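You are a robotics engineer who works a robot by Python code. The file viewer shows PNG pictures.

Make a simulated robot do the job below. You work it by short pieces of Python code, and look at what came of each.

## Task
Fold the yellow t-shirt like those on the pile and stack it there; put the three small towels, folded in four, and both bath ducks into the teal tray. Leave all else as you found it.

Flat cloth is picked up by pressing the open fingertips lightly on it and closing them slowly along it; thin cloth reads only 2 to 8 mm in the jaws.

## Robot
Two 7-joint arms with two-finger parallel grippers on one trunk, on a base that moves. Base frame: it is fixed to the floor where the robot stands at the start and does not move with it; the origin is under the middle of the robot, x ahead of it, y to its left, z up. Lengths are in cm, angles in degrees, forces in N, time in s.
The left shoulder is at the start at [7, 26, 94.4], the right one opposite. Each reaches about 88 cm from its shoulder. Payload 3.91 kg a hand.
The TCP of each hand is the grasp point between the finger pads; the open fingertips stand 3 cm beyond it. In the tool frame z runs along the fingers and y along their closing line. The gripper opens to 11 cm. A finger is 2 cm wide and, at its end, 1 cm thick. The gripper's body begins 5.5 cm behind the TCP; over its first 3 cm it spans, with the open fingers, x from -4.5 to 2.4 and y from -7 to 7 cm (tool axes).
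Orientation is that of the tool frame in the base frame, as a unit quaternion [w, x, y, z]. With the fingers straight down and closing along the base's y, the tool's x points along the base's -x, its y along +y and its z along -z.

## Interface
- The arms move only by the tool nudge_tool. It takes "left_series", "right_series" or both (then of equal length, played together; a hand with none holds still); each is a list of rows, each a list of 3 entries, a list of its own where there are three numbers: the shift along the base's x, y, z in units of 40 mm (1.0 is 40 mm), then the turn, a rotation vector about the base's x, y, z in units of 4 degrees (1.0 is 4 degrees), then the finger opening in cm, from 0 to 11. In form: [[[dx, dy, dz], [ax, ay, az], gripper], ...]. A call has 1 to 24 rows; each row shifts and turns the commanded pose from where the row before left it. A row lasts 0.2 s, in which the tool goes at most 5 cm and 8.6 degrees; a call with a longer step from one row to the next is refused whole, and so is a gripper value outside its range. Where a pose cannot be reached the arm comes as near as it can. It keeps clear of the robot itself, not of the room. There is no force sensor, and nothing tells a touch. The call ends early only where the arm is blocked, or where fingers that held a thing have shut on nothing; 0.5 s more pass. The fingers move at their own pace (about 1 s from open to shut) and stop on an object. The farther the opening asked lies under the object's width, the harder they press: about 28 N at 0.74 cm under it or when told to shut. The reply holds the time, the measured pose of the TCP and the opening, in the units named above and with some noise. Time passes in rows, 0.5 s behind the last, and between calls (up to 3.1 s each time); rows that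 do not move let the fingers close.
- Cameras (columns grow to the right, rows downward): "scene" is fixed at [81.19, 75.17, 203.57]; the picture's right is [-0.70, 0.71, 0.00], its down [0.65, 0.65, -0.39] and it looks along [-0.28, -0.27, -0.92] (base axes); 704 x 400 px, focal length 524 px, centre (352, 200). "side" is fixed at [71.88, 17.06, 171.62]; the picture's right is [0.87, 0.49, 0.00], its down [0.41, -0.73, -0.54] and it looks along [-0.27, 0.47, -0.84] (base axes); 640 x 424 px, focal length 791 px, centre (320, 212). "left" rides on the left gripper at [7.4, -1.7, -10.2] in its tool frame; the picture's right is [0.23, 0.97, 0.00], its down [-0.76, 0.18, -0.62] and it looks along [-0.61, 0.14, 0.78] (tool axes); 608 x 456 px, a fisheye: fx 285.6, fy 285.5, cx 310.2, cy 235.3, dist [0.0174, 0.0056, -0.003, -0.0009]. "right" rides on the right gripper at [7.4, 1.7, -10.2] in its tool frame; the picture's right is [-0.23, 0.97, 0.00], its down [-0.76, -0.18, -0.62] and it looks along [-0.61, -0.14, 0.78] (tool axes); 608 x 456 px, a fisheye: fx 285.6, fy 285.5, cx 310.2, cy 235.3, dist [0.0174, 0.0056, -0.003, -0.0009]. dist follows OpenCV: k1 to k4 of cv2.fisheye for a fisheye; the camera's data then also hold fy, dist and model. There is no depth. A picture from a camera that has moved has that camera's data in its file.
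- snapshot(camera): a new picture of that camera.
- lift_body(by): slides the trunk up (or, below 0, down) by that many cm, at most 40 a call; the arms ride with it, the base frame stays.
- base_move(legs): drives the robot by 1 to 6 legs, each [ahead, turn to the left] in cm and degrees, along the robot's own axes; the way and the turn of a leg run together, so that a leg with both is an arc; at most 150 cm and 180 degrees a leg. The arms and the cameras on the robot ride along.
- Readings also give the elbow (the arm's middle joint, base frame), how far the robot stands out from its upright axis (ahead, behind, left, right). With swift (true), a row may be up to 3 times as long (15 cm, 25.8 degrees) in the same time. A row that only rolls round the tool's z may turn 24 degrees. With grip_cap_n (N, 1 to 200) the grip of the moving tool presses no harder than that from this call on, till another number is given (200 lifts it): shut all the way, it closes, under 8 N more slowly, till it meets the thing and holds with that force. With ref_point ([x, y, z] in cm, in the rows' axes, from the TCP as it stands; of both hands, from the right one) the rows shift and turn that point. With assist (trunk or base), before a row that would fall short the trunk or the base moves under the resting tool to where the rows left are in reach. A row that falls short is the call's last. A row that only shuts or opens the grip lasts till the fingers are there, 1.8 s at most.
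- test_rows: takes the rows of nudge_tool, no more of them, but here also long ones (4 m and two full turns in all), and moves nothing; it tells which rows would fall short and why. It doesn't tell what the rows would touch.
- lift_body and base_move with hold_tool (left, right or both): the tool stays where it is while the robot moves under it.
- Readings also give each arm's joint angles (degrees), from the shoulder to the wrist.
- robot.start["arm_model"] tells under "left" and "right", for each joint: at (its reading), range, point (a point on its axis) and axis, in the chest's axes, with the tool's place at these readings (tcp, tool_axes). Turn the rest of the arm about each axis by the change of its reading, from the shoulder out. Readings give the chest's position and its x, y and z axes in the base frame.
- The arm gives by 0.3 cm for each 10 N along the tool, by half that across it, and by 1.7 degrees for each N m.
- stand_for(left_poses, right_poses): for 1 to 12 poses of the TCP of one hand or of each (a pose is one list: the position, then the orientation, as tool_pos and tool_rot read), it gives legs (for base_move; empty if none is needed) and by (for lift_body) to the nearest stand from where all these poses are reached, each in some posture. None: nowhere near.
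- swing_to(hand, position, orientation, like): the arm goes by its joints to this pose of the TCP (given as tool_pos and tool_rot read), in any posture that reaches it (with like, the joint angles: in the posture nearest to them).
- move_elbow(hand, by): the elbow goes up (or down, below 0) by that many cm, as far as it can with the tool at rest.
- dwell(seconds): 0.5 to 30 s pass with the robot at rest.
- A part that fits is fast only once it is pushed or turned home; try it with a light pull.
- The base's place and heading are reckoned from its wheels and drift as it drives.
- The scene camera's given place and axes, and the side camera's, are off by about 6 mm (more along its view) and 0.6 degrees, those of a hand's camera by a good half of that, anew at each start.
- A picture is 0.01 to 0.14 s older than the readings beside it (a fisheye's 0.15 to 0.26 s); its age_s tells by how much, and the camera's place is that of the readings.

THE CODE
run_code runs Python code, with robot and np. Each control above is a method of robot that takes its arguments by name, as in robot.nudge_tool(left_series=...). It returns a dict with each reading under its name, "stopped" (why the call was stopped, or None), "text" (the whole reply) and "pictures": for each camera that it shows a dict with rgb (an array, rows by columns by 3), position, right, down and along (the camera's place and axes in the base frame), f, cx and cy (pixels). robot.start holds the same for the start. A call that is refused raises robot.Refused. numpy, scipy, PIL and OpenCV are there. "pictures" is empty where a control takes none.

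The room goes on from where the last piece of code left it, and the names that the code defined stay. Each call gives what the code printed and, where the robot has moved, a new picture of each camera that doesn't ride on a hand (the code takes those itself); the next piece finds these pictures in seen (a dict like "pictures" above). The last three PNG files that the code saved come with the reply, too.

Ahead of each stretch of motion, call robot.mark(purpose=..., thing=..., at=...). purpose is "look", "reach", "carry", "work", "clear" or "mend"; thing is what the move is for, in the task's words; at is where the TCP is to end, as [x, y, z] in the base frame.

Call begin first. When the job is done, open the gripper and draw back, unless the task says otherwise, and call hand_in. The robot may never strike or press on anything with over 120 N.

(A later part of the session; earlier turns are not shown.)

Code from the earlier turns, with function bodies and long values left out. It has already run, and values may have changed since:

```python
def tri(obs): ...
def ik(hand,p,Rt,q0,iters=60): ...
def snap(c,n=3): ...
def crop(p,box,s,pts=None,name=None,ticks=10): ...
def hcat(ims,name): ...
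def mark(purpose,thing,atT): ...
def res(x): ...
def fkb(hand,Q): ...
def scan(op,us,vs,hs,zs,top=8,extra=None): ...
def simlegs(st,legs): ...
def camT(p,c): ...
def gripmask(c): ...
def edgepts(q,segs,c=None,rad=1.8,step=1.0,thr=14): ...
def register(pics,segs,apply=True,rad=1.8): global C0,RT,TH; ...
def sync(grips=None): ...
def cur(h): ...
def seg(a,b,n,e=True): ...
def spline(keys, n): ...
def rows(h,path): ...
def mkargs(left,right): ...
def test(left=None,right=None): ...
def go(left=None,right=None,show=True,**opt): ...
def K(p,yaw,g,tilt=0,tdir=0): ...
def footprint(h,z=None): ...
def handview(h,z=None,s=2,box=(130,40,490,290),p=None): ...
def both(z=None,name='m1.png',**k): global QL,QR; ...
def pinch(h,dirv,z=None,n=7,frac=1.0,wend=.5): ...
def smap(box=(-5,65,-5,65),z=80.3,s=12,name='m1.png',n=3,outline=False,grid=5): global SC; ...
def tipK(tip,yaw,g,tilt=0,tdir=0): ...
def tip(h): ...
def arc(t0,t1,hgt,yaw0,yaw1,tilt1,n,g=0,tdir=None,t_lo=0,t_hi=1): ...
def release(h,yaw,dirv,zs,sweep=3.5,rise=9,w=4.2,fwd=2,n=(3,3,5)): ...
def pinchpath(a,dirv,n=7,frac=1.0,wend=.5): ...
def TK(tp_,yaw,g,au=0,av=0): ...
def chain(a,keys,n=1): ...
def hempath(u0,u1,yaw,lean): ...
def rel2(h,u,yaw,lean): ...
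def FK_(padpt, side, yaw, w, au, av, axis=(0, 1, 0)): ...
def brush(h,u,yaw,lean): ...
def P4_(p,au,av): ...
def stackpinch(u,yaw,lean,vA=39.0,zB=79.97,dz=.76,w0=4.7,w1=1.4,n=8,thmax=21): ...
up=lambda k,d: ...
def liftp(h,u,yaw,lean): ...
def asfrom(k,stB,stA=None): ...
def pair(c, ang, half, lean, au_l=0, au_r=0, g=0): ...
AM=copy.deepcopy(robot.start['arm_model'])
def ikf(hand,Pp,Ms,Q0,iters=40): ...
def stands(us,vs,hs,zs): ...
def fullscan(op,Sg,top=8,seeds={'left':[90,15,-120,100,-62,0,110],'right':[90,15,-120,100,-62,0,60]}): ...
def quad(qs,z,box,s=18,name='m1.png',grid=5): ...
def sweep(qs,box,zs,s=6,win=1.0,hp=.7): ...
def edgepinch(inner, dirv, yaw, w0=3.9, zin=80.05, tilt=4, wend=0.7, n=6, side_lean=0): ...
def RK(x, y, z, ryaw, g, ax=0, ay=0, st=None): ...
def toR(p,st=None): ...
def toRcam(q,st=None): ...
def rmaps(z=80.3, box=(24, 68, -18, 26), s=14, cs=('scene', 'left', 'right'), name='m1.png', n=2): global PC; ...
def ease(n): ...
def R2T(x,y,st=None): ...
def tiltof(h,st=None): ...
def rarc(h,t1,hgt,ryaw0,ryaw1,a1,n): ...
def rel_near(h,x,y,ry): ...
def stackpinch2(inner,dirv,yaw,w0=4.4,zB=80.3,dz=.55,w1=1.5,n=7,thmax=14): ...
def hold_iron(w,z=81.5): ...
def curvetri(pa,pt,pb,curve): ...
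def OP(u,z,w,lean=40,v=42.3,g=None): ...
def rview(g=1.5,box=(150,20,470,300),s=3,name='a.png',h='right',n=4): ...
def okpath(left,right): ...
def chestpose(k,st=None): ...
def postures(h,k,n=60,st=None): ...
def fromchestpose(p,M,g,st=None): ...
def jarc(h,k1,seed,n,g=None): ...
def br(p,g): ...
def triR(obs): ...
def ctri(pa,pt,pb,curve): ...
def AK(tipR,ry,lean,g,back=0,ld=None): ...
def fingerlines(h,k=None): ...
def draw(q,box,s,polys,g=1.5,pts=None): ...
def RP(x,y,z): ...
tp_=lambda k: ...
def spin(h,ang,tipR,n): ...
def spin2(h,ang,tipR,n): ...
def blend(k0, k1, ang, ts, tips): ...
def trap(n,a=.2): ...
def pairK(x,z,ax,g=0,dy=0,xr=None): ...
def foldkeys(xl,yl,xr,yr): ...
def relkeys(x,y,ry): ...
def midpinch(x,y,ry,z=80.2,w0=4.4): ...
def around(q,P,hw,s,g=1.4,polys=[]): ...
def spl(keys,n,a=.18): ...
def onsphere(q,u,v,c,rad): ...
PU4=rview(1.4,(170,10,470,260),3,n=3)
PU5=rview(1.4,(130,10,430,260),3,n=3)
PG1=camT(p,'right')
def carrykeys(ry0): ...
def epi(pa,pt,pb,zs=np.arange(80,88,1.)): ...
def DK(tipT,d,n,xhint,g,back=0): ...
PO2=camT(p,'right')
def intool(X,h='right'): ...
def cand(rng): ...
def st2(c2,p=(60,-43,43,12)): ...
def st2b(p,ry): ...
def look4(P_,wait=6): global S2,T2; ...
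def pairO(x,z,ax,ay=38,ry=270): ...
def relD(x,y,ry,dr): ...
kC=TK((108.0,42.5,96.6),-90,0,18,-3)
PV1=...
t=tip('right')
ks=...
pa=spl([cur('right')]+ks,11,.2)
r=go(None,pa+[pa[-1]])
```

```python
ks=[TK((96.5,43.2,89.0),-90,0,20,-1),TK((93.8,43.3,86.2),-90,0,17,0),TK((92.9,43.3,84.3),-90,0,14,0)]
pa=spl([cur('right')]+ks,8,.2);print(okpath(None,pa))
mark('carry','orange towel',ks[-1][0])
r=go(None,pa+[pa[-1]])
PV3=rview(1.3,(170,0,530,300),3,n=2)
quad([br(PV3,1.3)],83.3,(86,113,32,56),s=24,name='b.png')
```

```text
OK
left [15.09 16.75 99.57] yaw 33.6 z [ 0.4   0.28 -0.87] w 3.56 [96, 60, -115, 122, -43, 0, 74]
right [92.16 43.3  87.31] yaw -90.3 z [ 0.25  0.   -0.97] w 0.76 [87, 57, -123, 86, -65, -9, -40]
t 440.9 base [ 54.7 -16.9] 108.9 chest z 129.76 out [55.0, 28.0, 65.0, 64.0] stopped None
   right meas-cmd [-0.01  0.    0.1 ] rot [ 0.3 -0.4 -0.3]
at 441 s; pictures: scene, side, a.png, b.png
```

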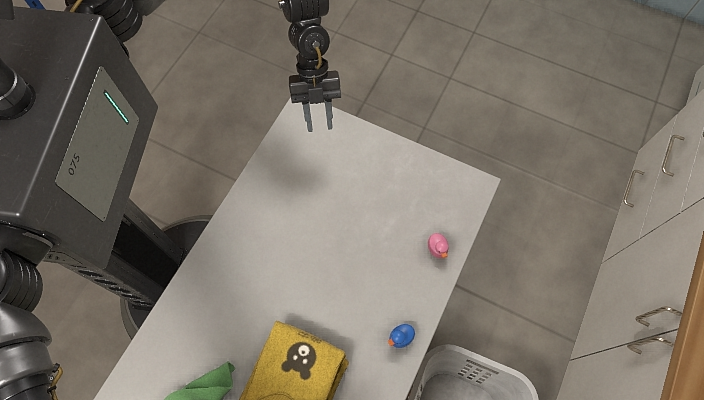

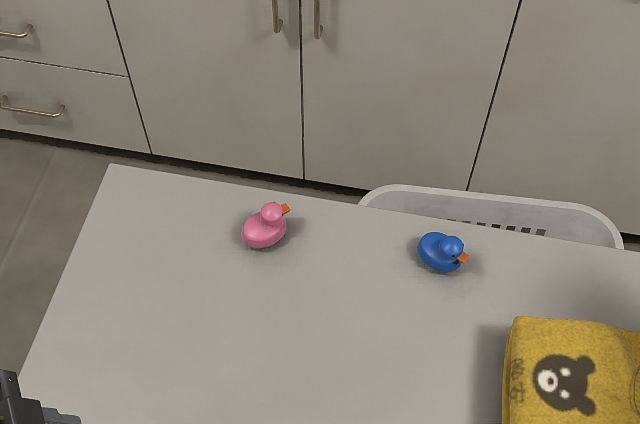

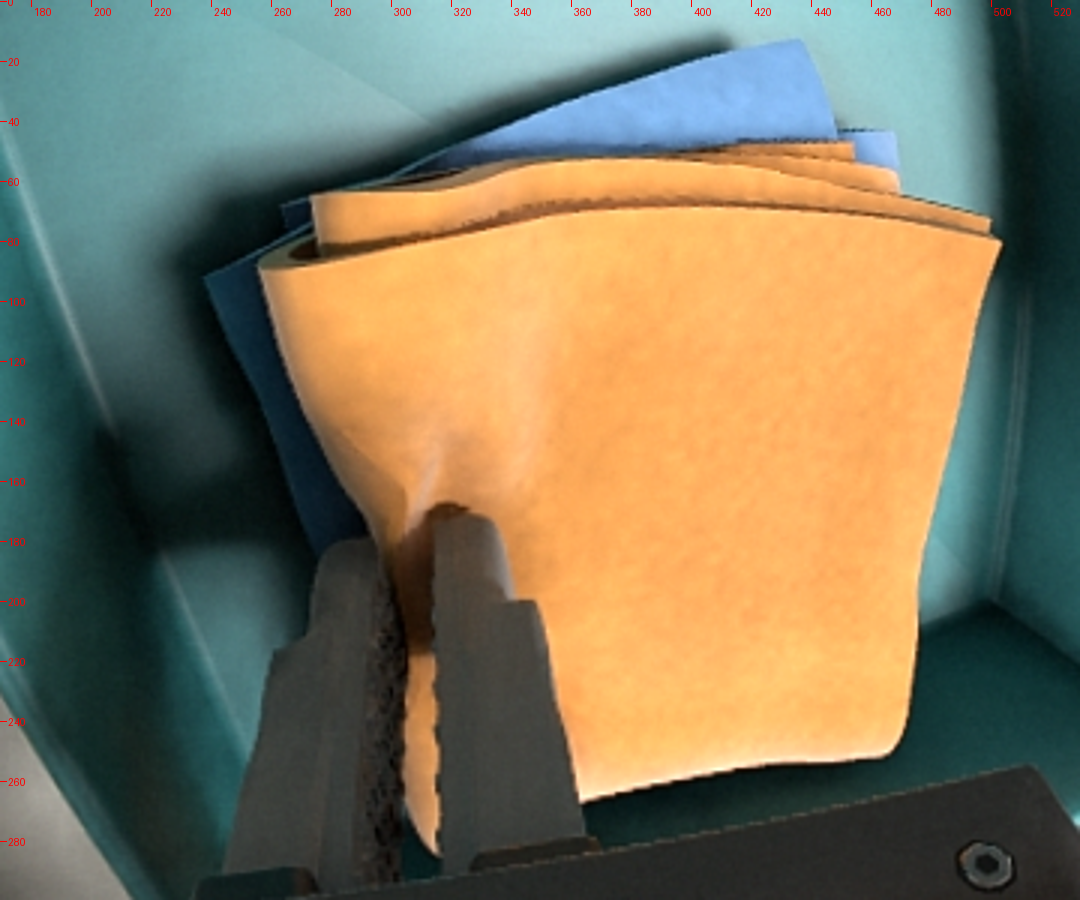

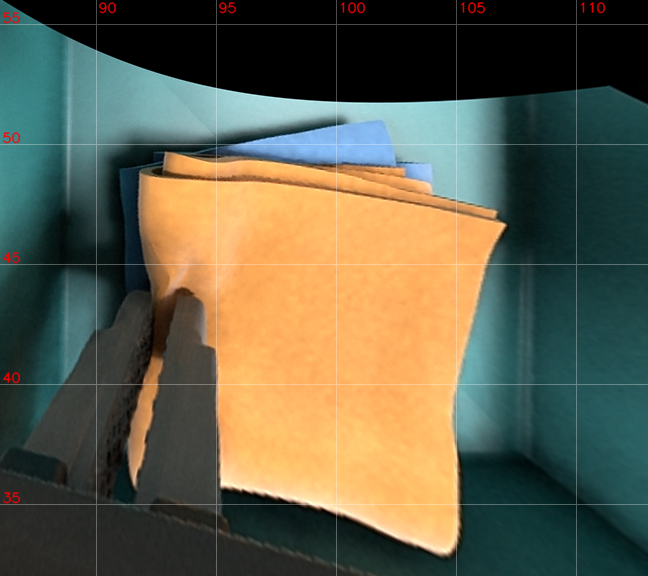

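```python
rel=[TK((92.7,43.3,84.4),-90,1.8,12,0),TK((92.3,43.3,84.7),-90,2.6,8,0),TK((92.0,43.3,85.6),-90,2.8,4,0)]
kU=TK((98,39,95),-90,3.5,0,0)
pa=rel+spl([rel[-1],TK((92.8,42.8,89),-90,3.0,0,0),kU],6,.3);print(okpath(None,pa))
mark('clear','orange towel',kU[0])
r=go(None,pa+[pa[-1]])
PV4=rview(1.3,(170,0,470,250),3,n=3)
quad([br(PV4,1.3)],84,(86,113,30,54),s=24,name='b.png')
```

```text
OK
left [15.12 16.74 99.56] yaw 33.7 z [ 0.4   0.28 -0.87] w 3.56 [96, 60, -115, 122, -43, 0, 74]
right [98.07 38.98 98.08] yaw -90.1 z [ 0.  0. -1.] w 3.56 [101, 80, -115, 98, -76, 0, -54]
t 443.0 base [ 54.7 -16.9] 108.9 chest z 129.76 out [50.0, 28.0, 65.0, 69.0] stopped None
   right meas-cmd [ 0.07 -0.02  0.08] rot [ 0.   0.  -0.1]
at 443 s; pictures: scene, side, a.png, b.png
```

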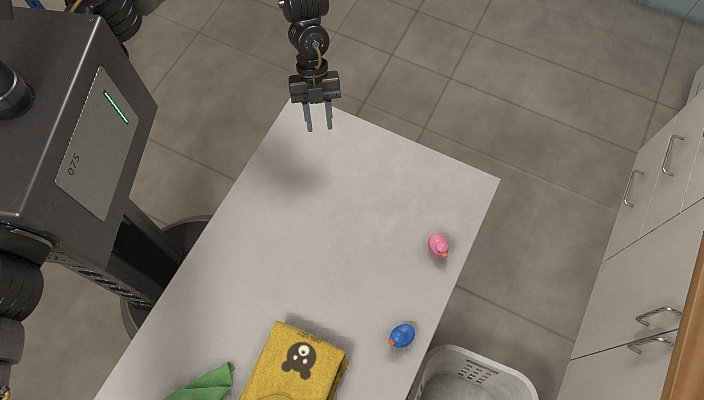

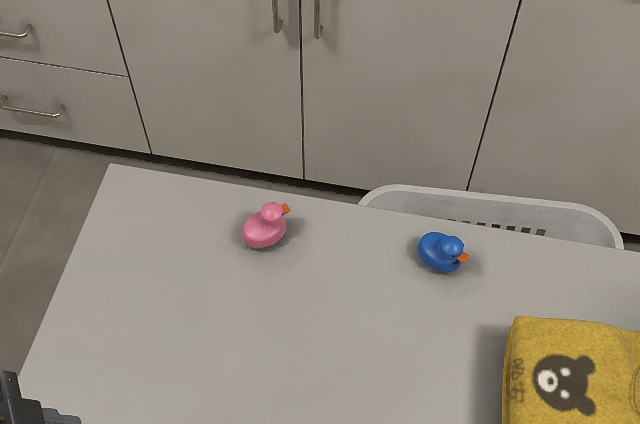

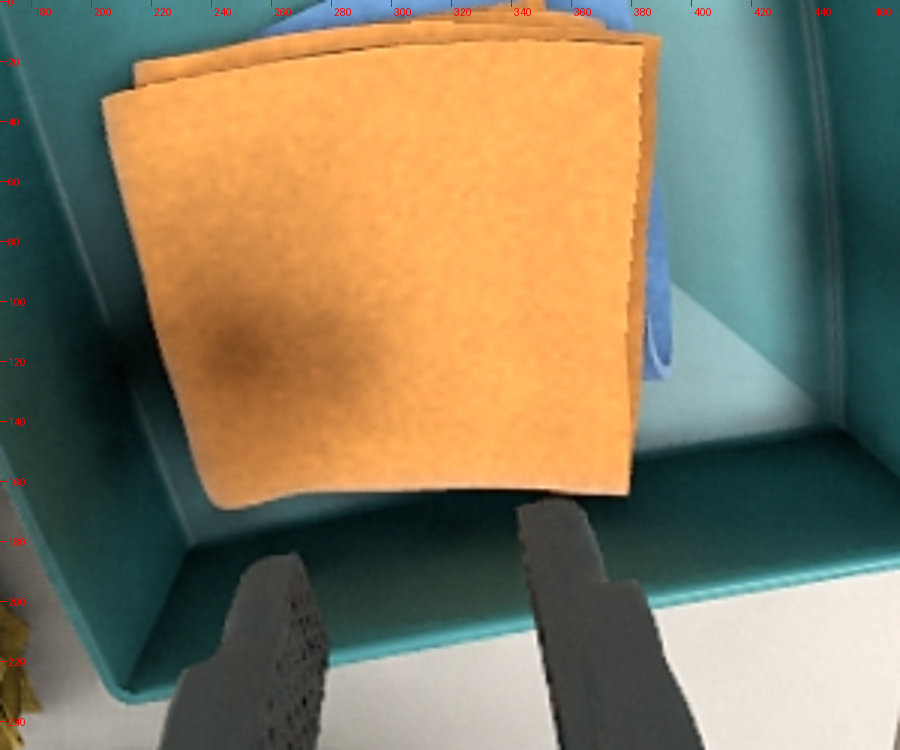

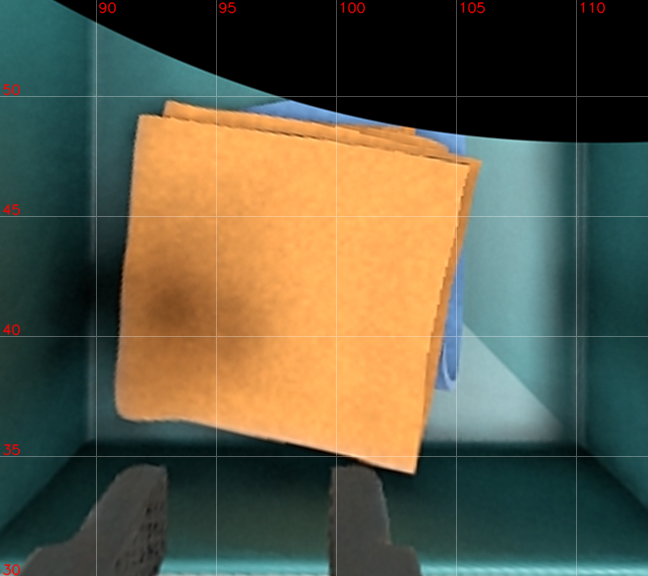

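```python
print('orange fold corner',tri([(PV4,379,164),(PV3,469,248)]))
hcat([crop(br(PO2,1.1),(310,160,410,260),7),crop(br(PG1,1.3),(270,85,400,175),7)],'a.png')
print(epi(PG1,(379,142),PO2,np.arange(80,86,1.)))
```

```text
orange fold corner (array([103.23,  34.96,  84.96]), [0.19, 0.19])
[(80.0, (315, 166)), (81.0, (322, 175)), (82.0, (329, 184)), (83.0, (337, 194)), (84.0, (344, 203)), (85.0, (352, 213))]
at 443 s; pictures: a.png
```

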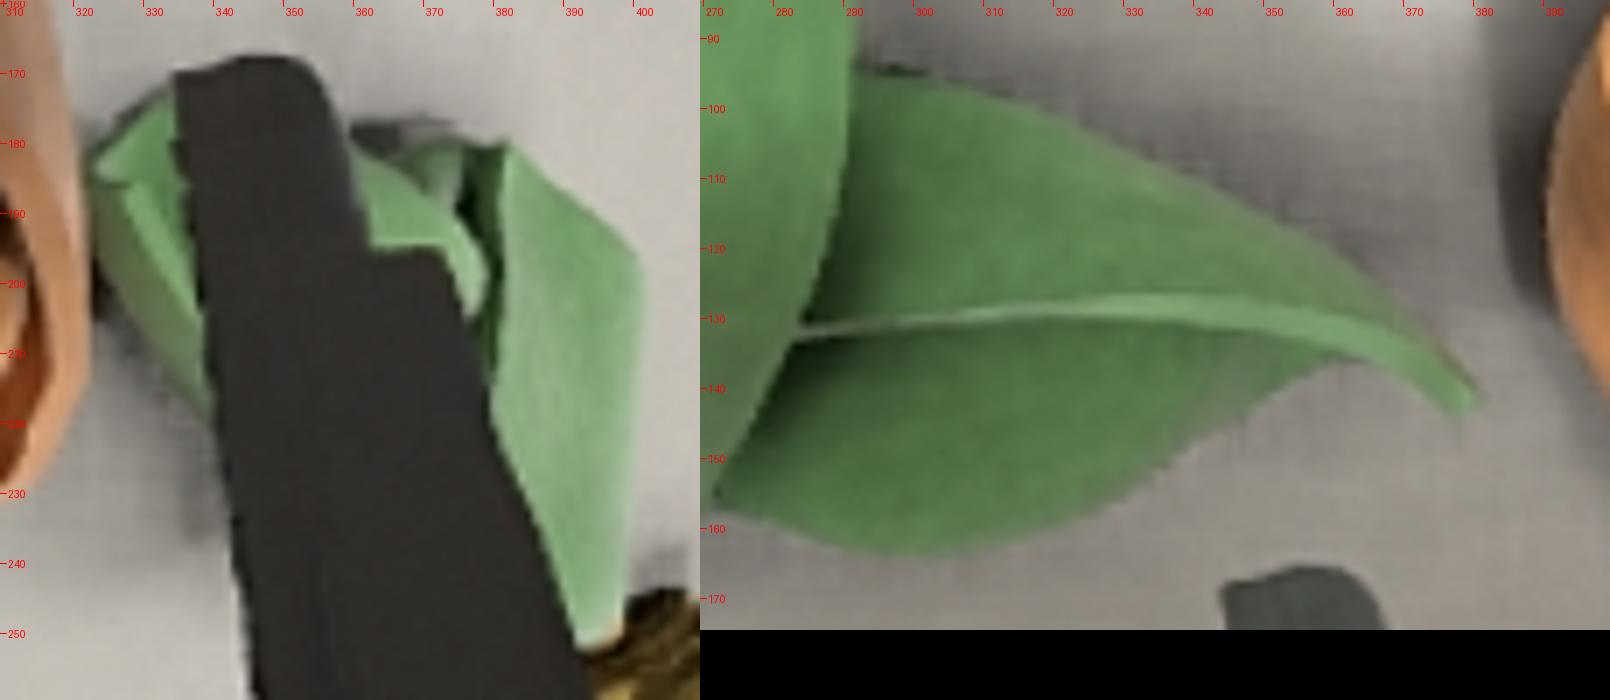

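```python
Cg,e=tri([(PG1,379,142),(PO2,327,186)]);print(Cg,e)
for pt in[(332,193),(337,203)]: print(curvetri(PO2,pt,PG1,[(379,142),(372,136),(360,131),(340,128),(320,129),(300,131)]))
for pt in[(326,180),(333,173)]: print(curvetri(PO2,pt,PG1,[(379,142),(365,136),(352,140),(340,148),(325,158),(305,163)]))
dg=(-.68,.32,-.66);ng=(.42,.9,0)
gt=Cg+np.array([-2.1,1.0,-.5])
kg=DK(gt,dg,ng,(-1,0,1),2.8);kp=DK(gt,dg,ng,(-1,0,1),2.8,6.0)
pa=spl([cur('right'),TK((99,27,94),-72,3.2,-8,3),TK((99,16,89.5),-40,3.0,-30,13),kp],15,.22);r=test(None,pa+seg(kp,kg,3))
if 'every row' in r['text']:
    mark('reach','green towel',kg[0]);r=go(None,pa+[kp])
    p=snap('right',5);PG2=camT(p,'right')
    draw(PG2,(200,60,420,280),4,fingerlines('right',kg),1.3,pts=[Cg]).save('a.png')
```

```text
[95.52 14.12 81.94] [0.13, 0.13]
((array([94.11, 15.11, 81.67]), [0.03, 0.03]), array([360., 131.]))
((array([94.13, 15.71, 82.63]), [0.15, 0.15]), array([360., 131.]))
((array([94.38, 14.07, 80.75]), [0.0, 0.0]), array([364., 136.]))
((array([92.95, 13.48, 80.38]), [0.0, 0.0]), array([348., 143.]))
right_series 18 max step 3.7 cm 6.8 deg
every row is in reach
left [15.13 16.72 99.6 ] yaw 33.6 z [ 0.4   0.28 -0.87] w 3.56 [96, 60, -115, 122, -43, -1, 73]
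right [99.62 12.23 87.46] yaw -25.3 z [-0.68  0.32 -0.66] w 2.94 [107, 134, -139, 103, -45, 29, -167]
t 446.5 base [ 54.7 -16.9] 108.9 chest z 130.01 out [50.0, 28.0, 65.0, 70.0] stopped None
   right meas-cmd [ 0.08 -0.01  0.08] rot [ 0.   0.  -0.3]
at 447 s; pictures: scene, side, a.png
```

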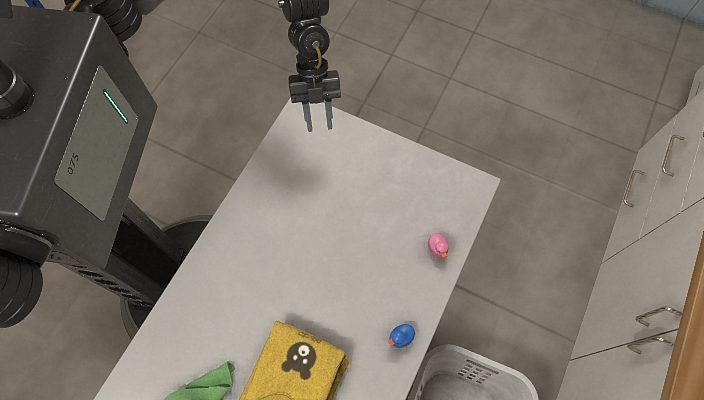

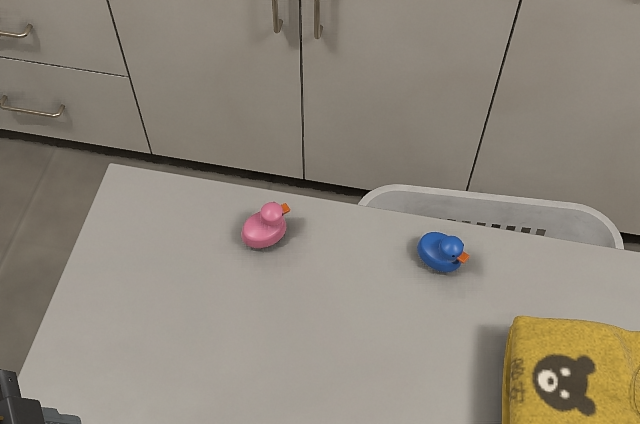

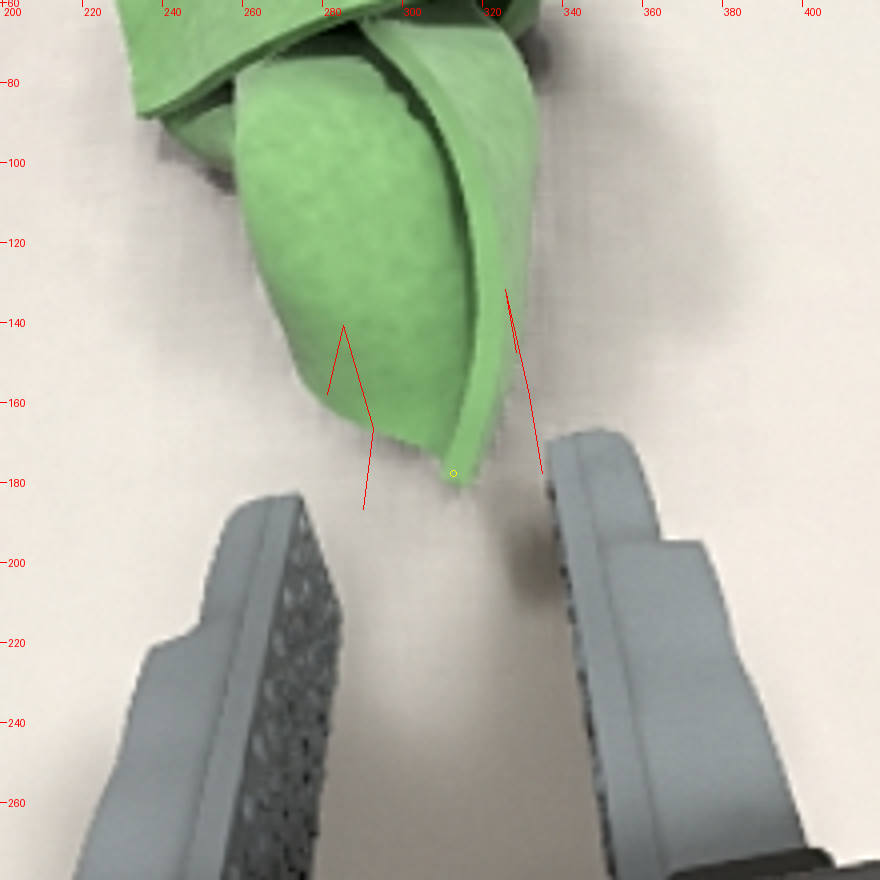

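```python
Cg,e=tri([(PG1,379,142),(PO2,327,186),(PG2,314,179)]);print(Cg,e)
E=[]
for pt in[(319,165),(322,148),(322,130),(319,108),(312,90)]:
    (X,e),c_=curvetri(PG2,pt,PG1,[(379,142),(372,136),(360,131),(340,128),(320,129),(300,131),(283,133)]);E.append(X);print('up',X,e[0],((X-kg[0])@kg[1]).round(2))
for pt in[(305,170),(290,165),(276,155),(265,125)]:
    (X,e),c_=curvetri(PG2,pt,PG1,[(379,142),(365,136),(352,140),(340,148),(325,158),(305,163),(275,158)]);print('low',X,e[0],((X-kg[0])@kg[1]).round(2))
print('tip',((Cg-kg[0])@kg[1]).round(2))
```

```text
[95.57 14.12 81.93] [0.16, 0.11, 0.06]
up [95.43 14.72 83.08] 0.12 [-0.08  0.49  0.42]
up [94.87 15.49 83.5 ] 0.04 [0.78 0.95 0.77]
up [94.06 16.16 83.85] 0.0 [1.72 1.22 1.31]
up [92.92 16.82 84.33] 0.0 [2.94 1.33 1.98]
up [91.69 17.19 84.64] 0.0 [4.02 1.14 2.73]
low [94.26 14.1  80.86] 0.0 [-1.22 -0.57  2.49]
low [93.   13.49 80.34] 0.0 [-1.03 -1.66  3.49]
low [91.84 13.09 80.7 ] 0.01 [-0.18 -2.51  3.91]
low [90.5  13.66 82.67] 0.01 [ 2.26 -2.56  3.71]
tip [-1.2   0.01  0.9 ]
at 447 s; pictures: none, as the robot has not moved
```

```python
kg2=(kg[0]+.5*kg[1][:,1]+[0,0,.05],kg[1],3.2)
mark('reach','green towel',kg2[0])
pa=seg(cur('right'),kg2,5)+[(kg2[0],kg2[1],0)];o=okpath(None,pa);print(o)
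if o=='OK':
    r=go(None,pa)
    p=snap('right',4);PG3=camT(p,'right');draw(PG3,(200,60,420,280),4,[],1.3).save('a.png')
```

```text
OK
left [15.12 16.72 99.6 ] yaw 33.6 z [ 0.4   0.28 -0.87] w 3.56 [96, 60, -115, 122, -43, 0, 74]
right [95.71 14.61 83.52] yaw -25.4 z [-0.68  0.32 -0.66] w 0.3 [118, 136, -147, 102, -48, 21, -168]
t 448.6 base [ 54.7 -16.9] 108.9 chest z 129.88 out [50.0, 28.0, 65.0, 68.0] stopped None
   right meas-cmd [ 0.04 -0.01  0.05] rot [-0.2  0.1 -0.2]
at 449 s; pictures: scene, side, a.png
```

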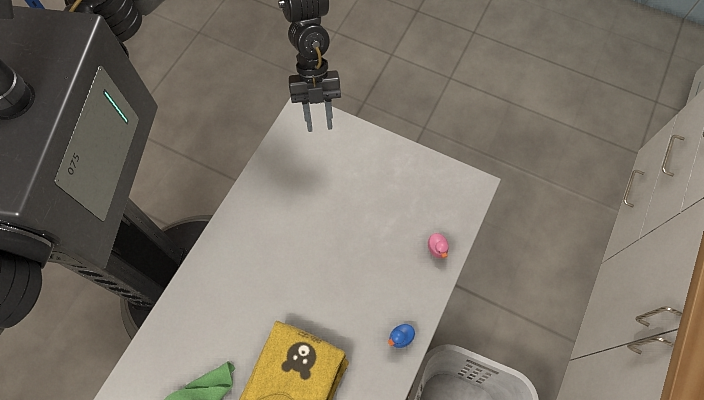

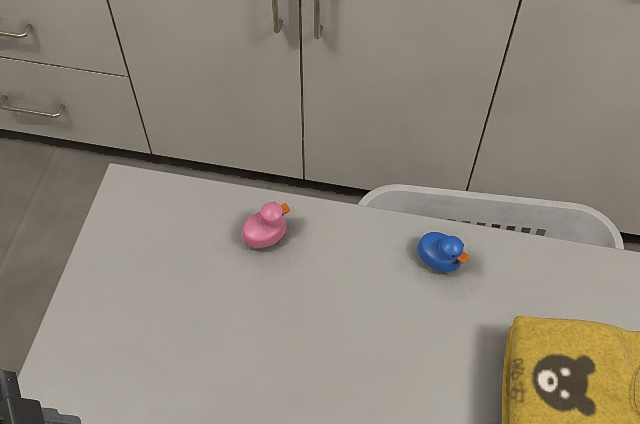

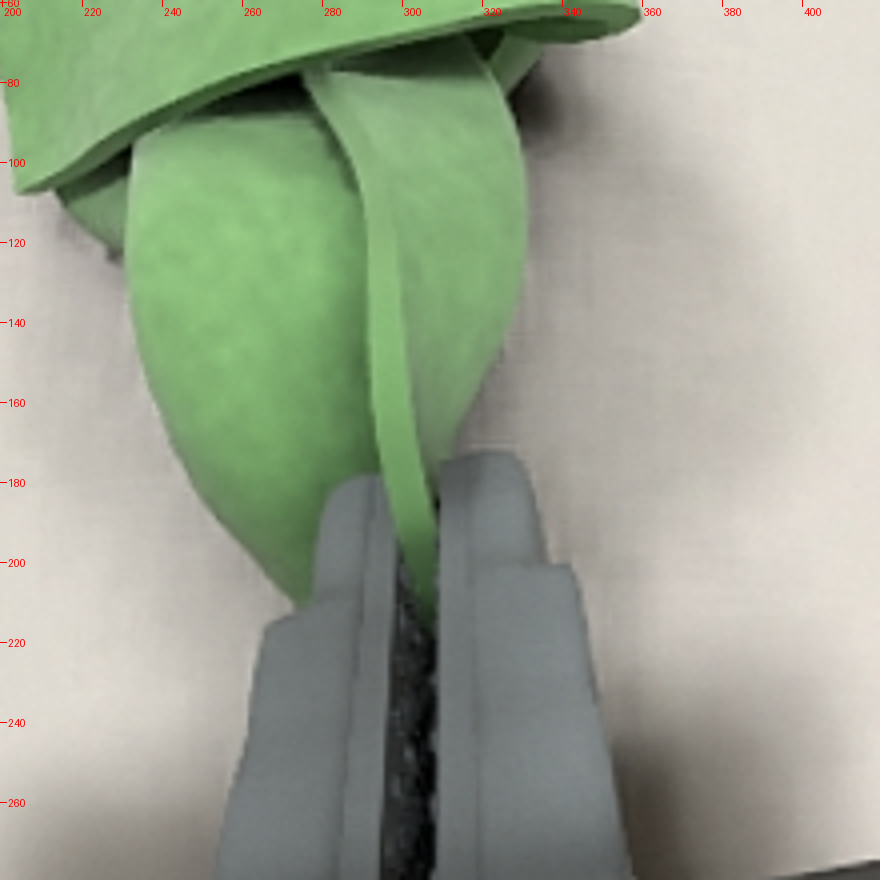

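```python
c=cur('right');print(toR(tip('right')).round(1),tiltof('right').round())
def st2g(c2,p,ry=100): return [c2,RK(p[0],p[1],123.5,145,0,p[2],p[3]),RK(60,-19,123,120,0,28,16),RK(56,-3,118,ry,0,10,8)]
best=None
for (ax_,ay_,bx,by,cx,cy,cax,cay) in[(17,-56,20,-68,32,-61,36,26),(17,-55,20,-66,32,-61,36,26),(16,-57,19,-68,33,-61,36,22),(16,-57,21,-70,33,-60,38,28)]:
    ks=[RK(ax_,ay_,95,205,0,3,44),RK(bx,by,111,185,0,5,42),RK(cx,cy,123,168,0,cax,cay)]
    s1=spl([c]+ks,19,.22)
    oo=[okpath(None,s1+spl(st2g(ks[-1],p),5,.05))[:70] for p in[(56,-42,44,8),(60,-43,43,12)]]
    print(bx,by,oo)
    if best is None and oo.count('OK')>=2: best=s1
if best:
    r=test(None,best);mark('carry','green towel',best[-1][0]);r=go(None,best)
    PT=rview(1.1,(100,0,520,400),2,n=1)
    for p in[(56,-42,44,8),(60,-43,43,12)]: print(okpath(None,spl(st2g(cur('right'),p),24,.12))[:80])
```

```text
[ 18.1 -47.4  81.5] [34. 35.]
20 -68 ['OK', 'OK']
20 -66 ['OK', 'OK']
19 -68 ['OK', 'OK']
21 -70 ['OK', 'OK']
right_series 19 max step 4.7 cm 7.2 deg
every row is in reach
left [15.13 16.73 99.61] yaw 33.6 z [ 0.4   0.28 -0.87] w 3.56 [96, 60, -115, 122, -43, 0, 74]
right [103.77  31.95 125.24] yaw -92.4 z [-0.57  0.4  -0.71] w 0.3 [66, 118, -51, 102, -66, 44, -72]
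t 453.6 base [ 54.7 -16.9] 108.9 chest z 129.89 out [50.0, 28.0, 65.0, 75.0] stopped None
   right meas-cmd [0.07 0.02 0.1 ] rot [0.1 0.1 0. ]
OK
OK
at 454 s; pictures: scene, side, a.png
```

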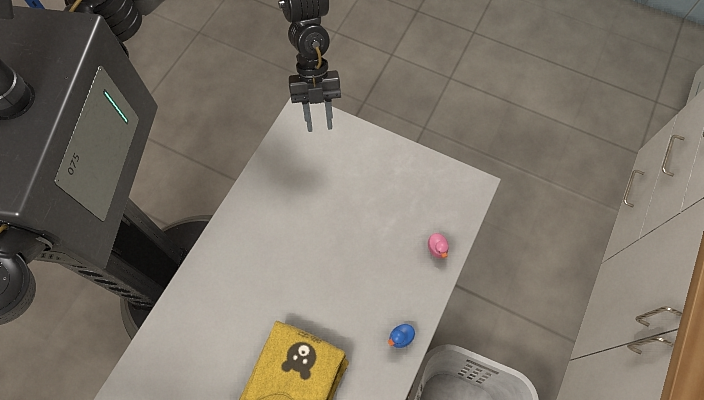

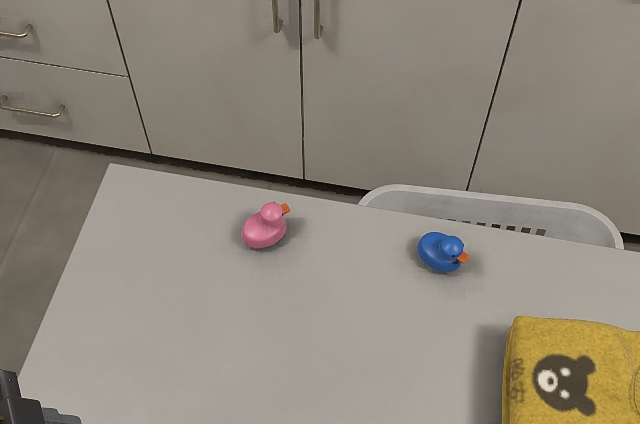

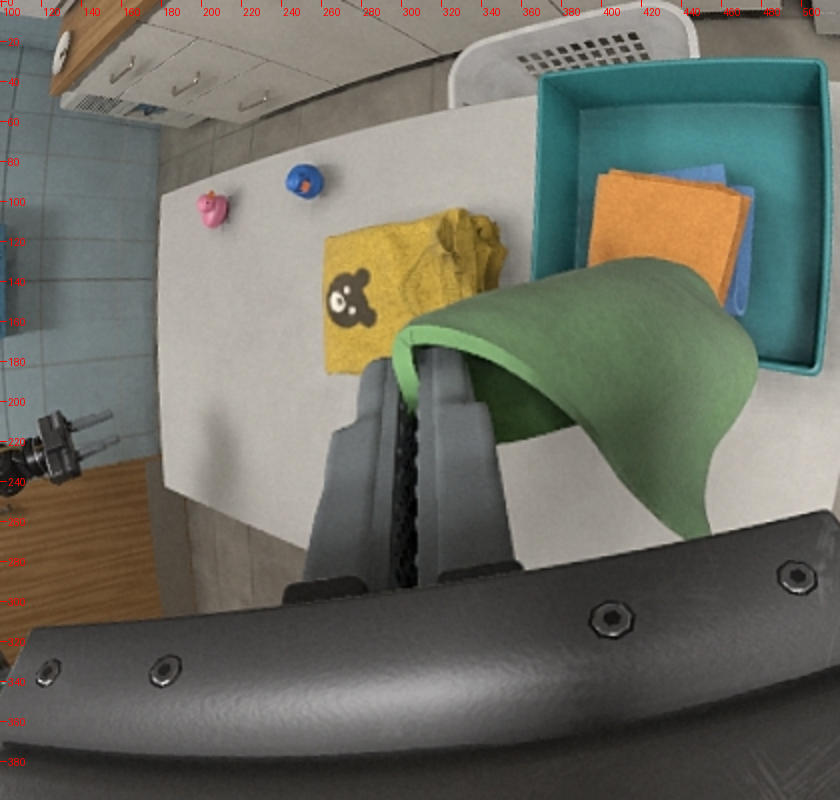

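```python
def trackk(h,q,ks):
    RG=np.array(AM[h]['range']);mid=RG.mean(1);out=[]
    for k in ks:
        p,M=chestpose(k)
        for it in range(3):
            m=np.minimum(q-RG[:,0],RG[:,1]-q);push=np.where(m<35,np.sign(mid-q)*(35-m)*.25,0)
            q,e=ik(h,p,M,q+push)
        out.append((q.copy(),e))
    return out
q0=np.array([111,8,-109,92,-73,20,84.])
for (x,y,z) in[(54,-6,108),(44,-6,106),(56,-6,89),(44,-6,82),(38,-6,82)]:
    for ax,ay in[(0,0),(30,0),(45,0),(60,0),(45,15)]:
        ks=chain(RK(53,-6.7,108,90,0),[RK(x,y,z,90,0,ax,ay)],5);o=trackk('right',q0,ks);q=o[-1][0];last=None
        for ph in range(80,-100,-10):
            (q,e),=trackk('right',q,[RK(x,y,z,ph,0,ax,ay)])
            if e>.2: break
            last=(ph,q.round().astype(int).tolist())
        print((x,y,z),(ax,ay),last)
```

```text
(54, -6, 108) (0, 0) (0, [108, 6, -104, 87, -79, 18, 170])
(54, -6, 108) (30, 0) (30, [118, 3, -118, 116, -65, -13, 170])
(54, -6, 108) (45, 0) (50, [119, -5, -124, 124, -71, -31, 168])
(54, -6, 108) (60, 0) None
(54, -6, 108) (45, 15) (40, [113, 10, -119, 129, -62, -44, 166])
(44, -6, 106) (0, 0) (30, [117, 6, -115, 114, -59, 16, 166])
(44, -6, 106) (30, 0) (60, [124, -8, -121, 134, -64, -18, 167])
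(44, -6, 106) (45, 0) None
(44, -6, 106) (60, 0) None
(44, -6, 106) (45, 15) None
(56, -6, 89) (0, 0) (-10, [87, 3, -110, 72, -70, 3, 170])
(56, -6, 89) (30, 0) (10, [83, 7, -110, 97, -70, -40, 170])
(56, -6, 89) (45, 0) (10, [69, 9, -98, 100, -82, -68, 170])
(56, -6, 89) (60, 0) None
(56, -6, 89) (45, 15) (-90, [20, 16, -46, 110, -2, -70, 145])
(44, -6, 82) (0, 0) (10, [79, 6, -114, 94, -66, -13, 168])
(44, -6, 82) (30, 0) (40, [74, 0, -120, 108, -80, -53, 167])
(44, -6, 82) (45, 0) None
(44, -6, 82) (60, 0) None
(44, -6, 82) (45, 15) (-30, [74, 9, -145, 116, 11, -80, 170])
(38, -6, 82) (0, 0) (20, [79, 5, -117, 106, -66, -18, 170])
(38, -6, 82) (30, 0) (70, [78, -15, -136, 116, -82, -49, 165])
(38, -6, 82) (45, 0) None
(38, -6, 82) (60, 0) None
(38, -6, 82) (45, 15) (-10, [71, 4, -145, 122, -7, -91, 170])
at 454 s; pictures: none, as the robot has not moved
```

```python
c=cur('right')
ks=[c,RK(56,-42,123.5,168,0,44,8),RK(60,-19,123,168,0,28,16),RK(55,-3,118,166,0,9,9)]
pr=spl(ks,24,.14);kL=AK((47,14,100),-55,62,3.8);pl=seg(cur('left'),kL,24)
r=test(pl,pr)
if 'every row' in r['text']:
    mark('carry','green towel',pr[-1][0]);r=go(pl,pr);look4(tip('right')-[0,0,19],8)
```

```text
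left_series 24 max step 0.6 cm 2.2 deg
right_series 24 max step 3.8 cm 3.9 deg
every row is in reach
left [ 24.47  20.89 101.38] yaw 54.2 z [ 0.52  0.71 -0.47] w 3.86 [71, 60, -108, 130, 1, -22, 67]
right [ 40.3   35.74 121.03] yaw -85.7 z [-0.2   0.1  -0.97] w 0.3 [120, 10, -103, 94, -70, 20, 11]
t 462.9 base [ 54.7 -16.9] 108.9 chest z 129.92 out [62.0, 28.0, 65.0, 36.0] stopped None
   left meas-cmd [-0.13  0.04 -0.03] rot [-0.2 -0.  -0.1]
   right meas-cmd [ 0.05 -0.05  0.1 ] rot [ 0.3  0.1 -0. ]
at 464 s; pictures: scene, side, a.png, b.png
```

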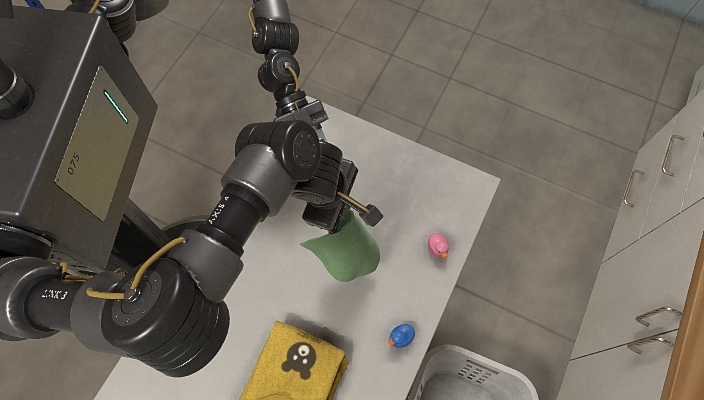

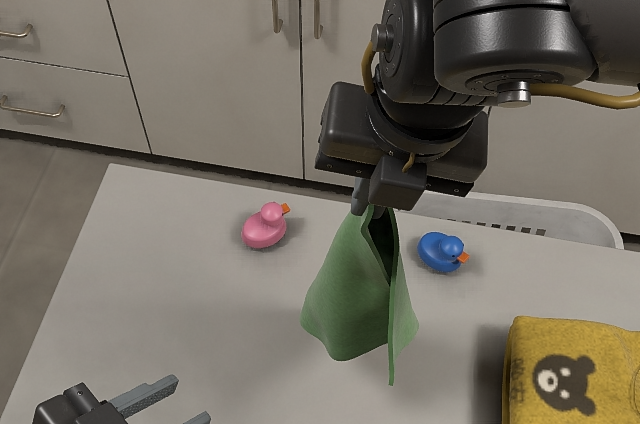

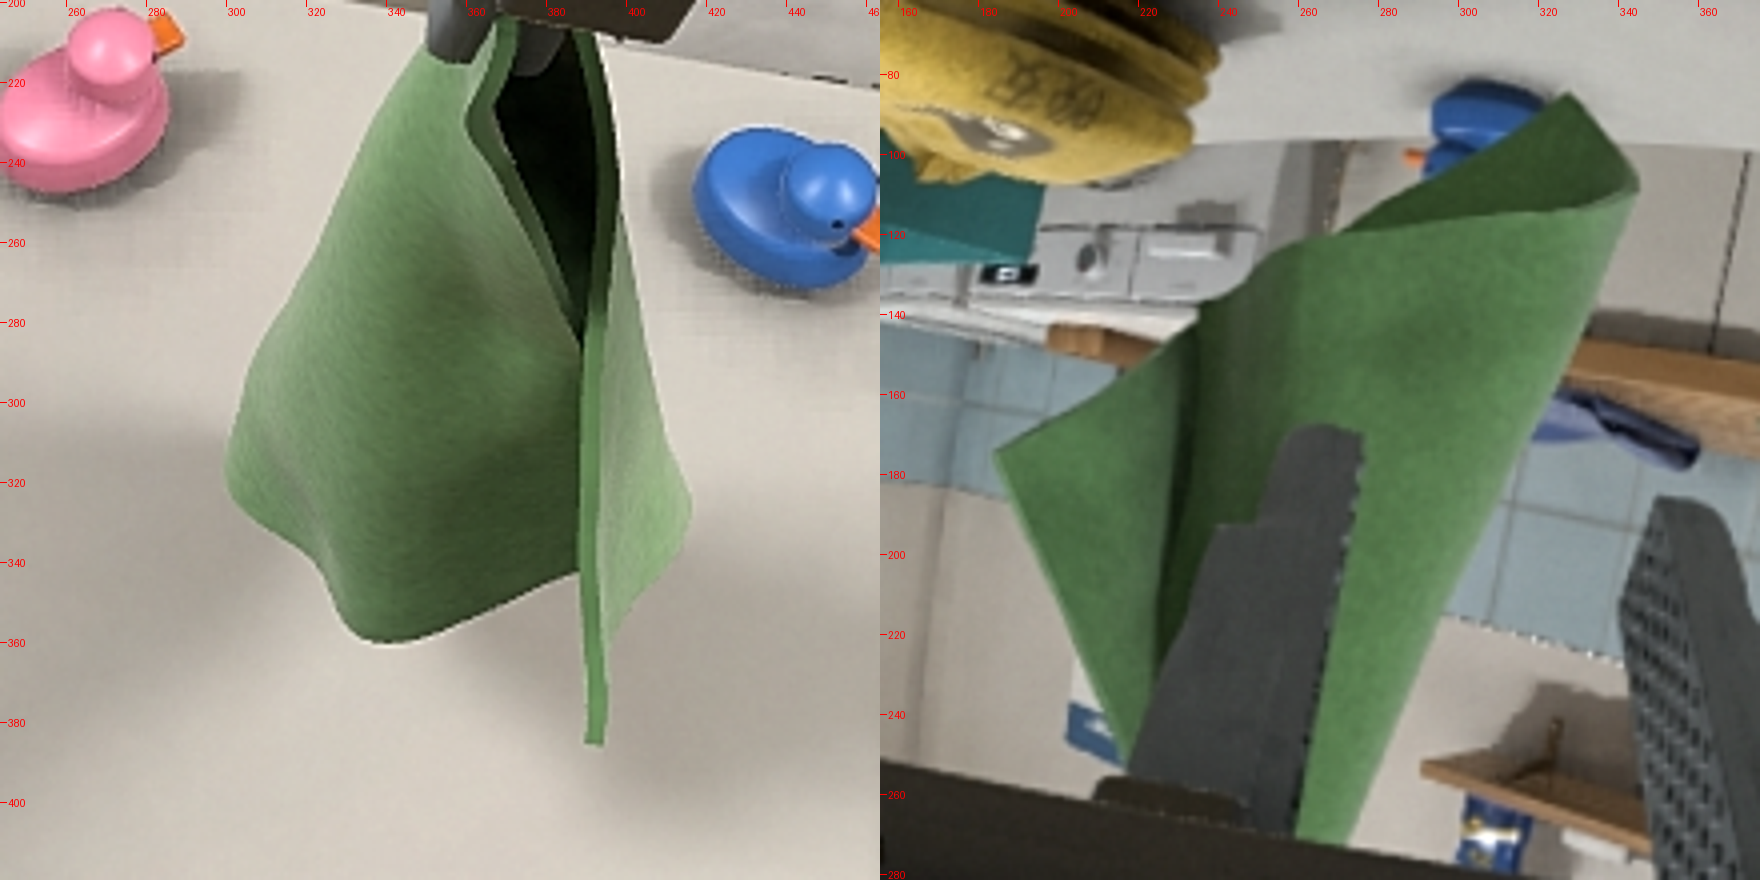

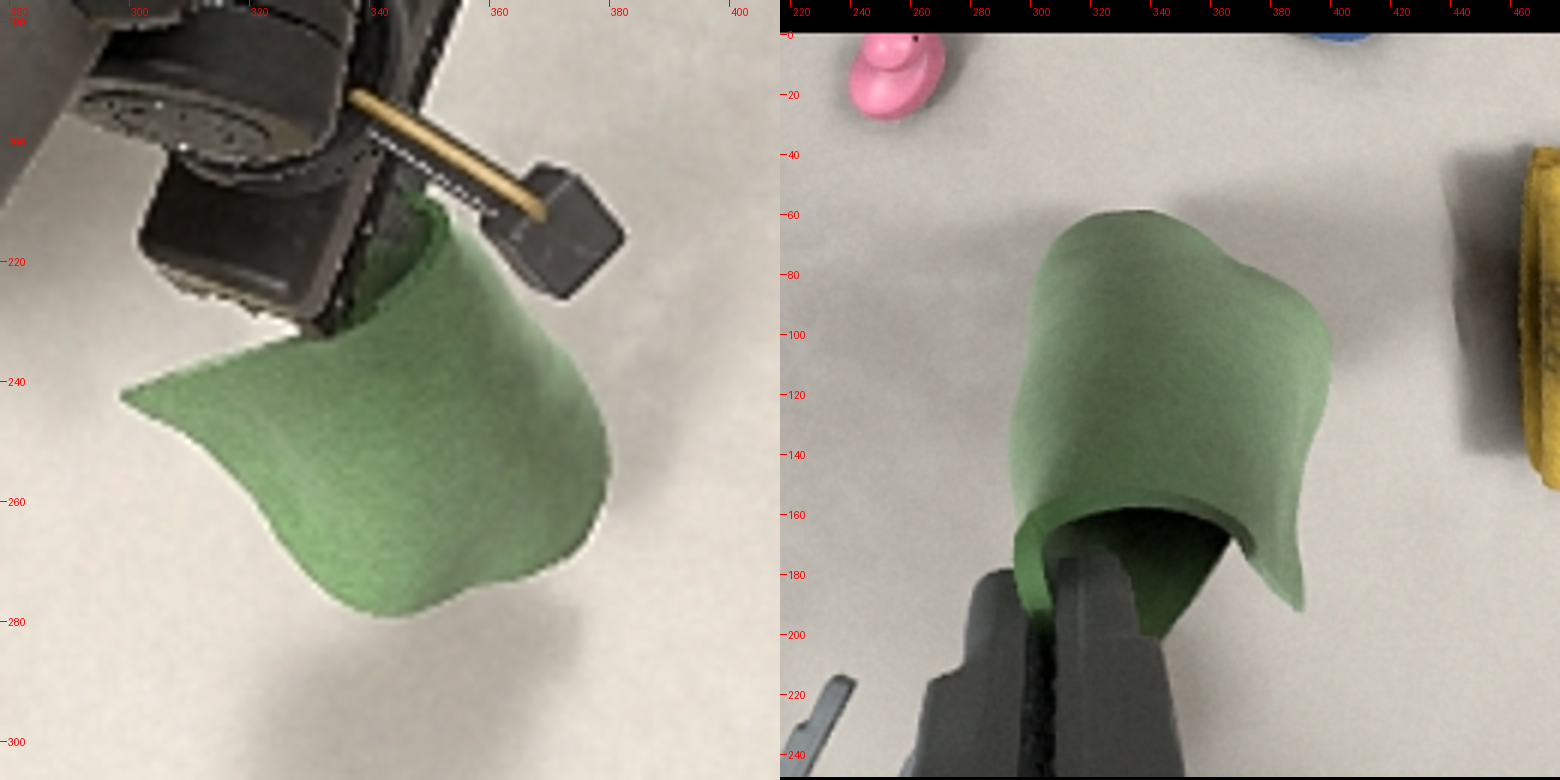

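```python
print(toR(tip('right')), toR(tip('left')))
```

```text
[ 55.  -3. 118.] [ 47.  14. 100.]
at 464 s; pictures: none, as the robot has not moved
```

```python
look4(RP(52,-3,102),6)
print(robot.start.keys())
```

```text
dict_keys(['stopped', 'text', 'time', 'left_tool_pos', 'left_tool_rot', 'left_width', 'left_joint angles', 'left_elbow', 'right_tool_pos', 'right_tool_rot', 'right_width', 'right_joint angles', 'right_elbow', 'trunk travel left (down, up)', 'robot x, y, heading', 'stands out', 'chest position', 'chest axes', 'pictures', 'arm_model'])
at 466 s; pictures: a.png, b.png
```

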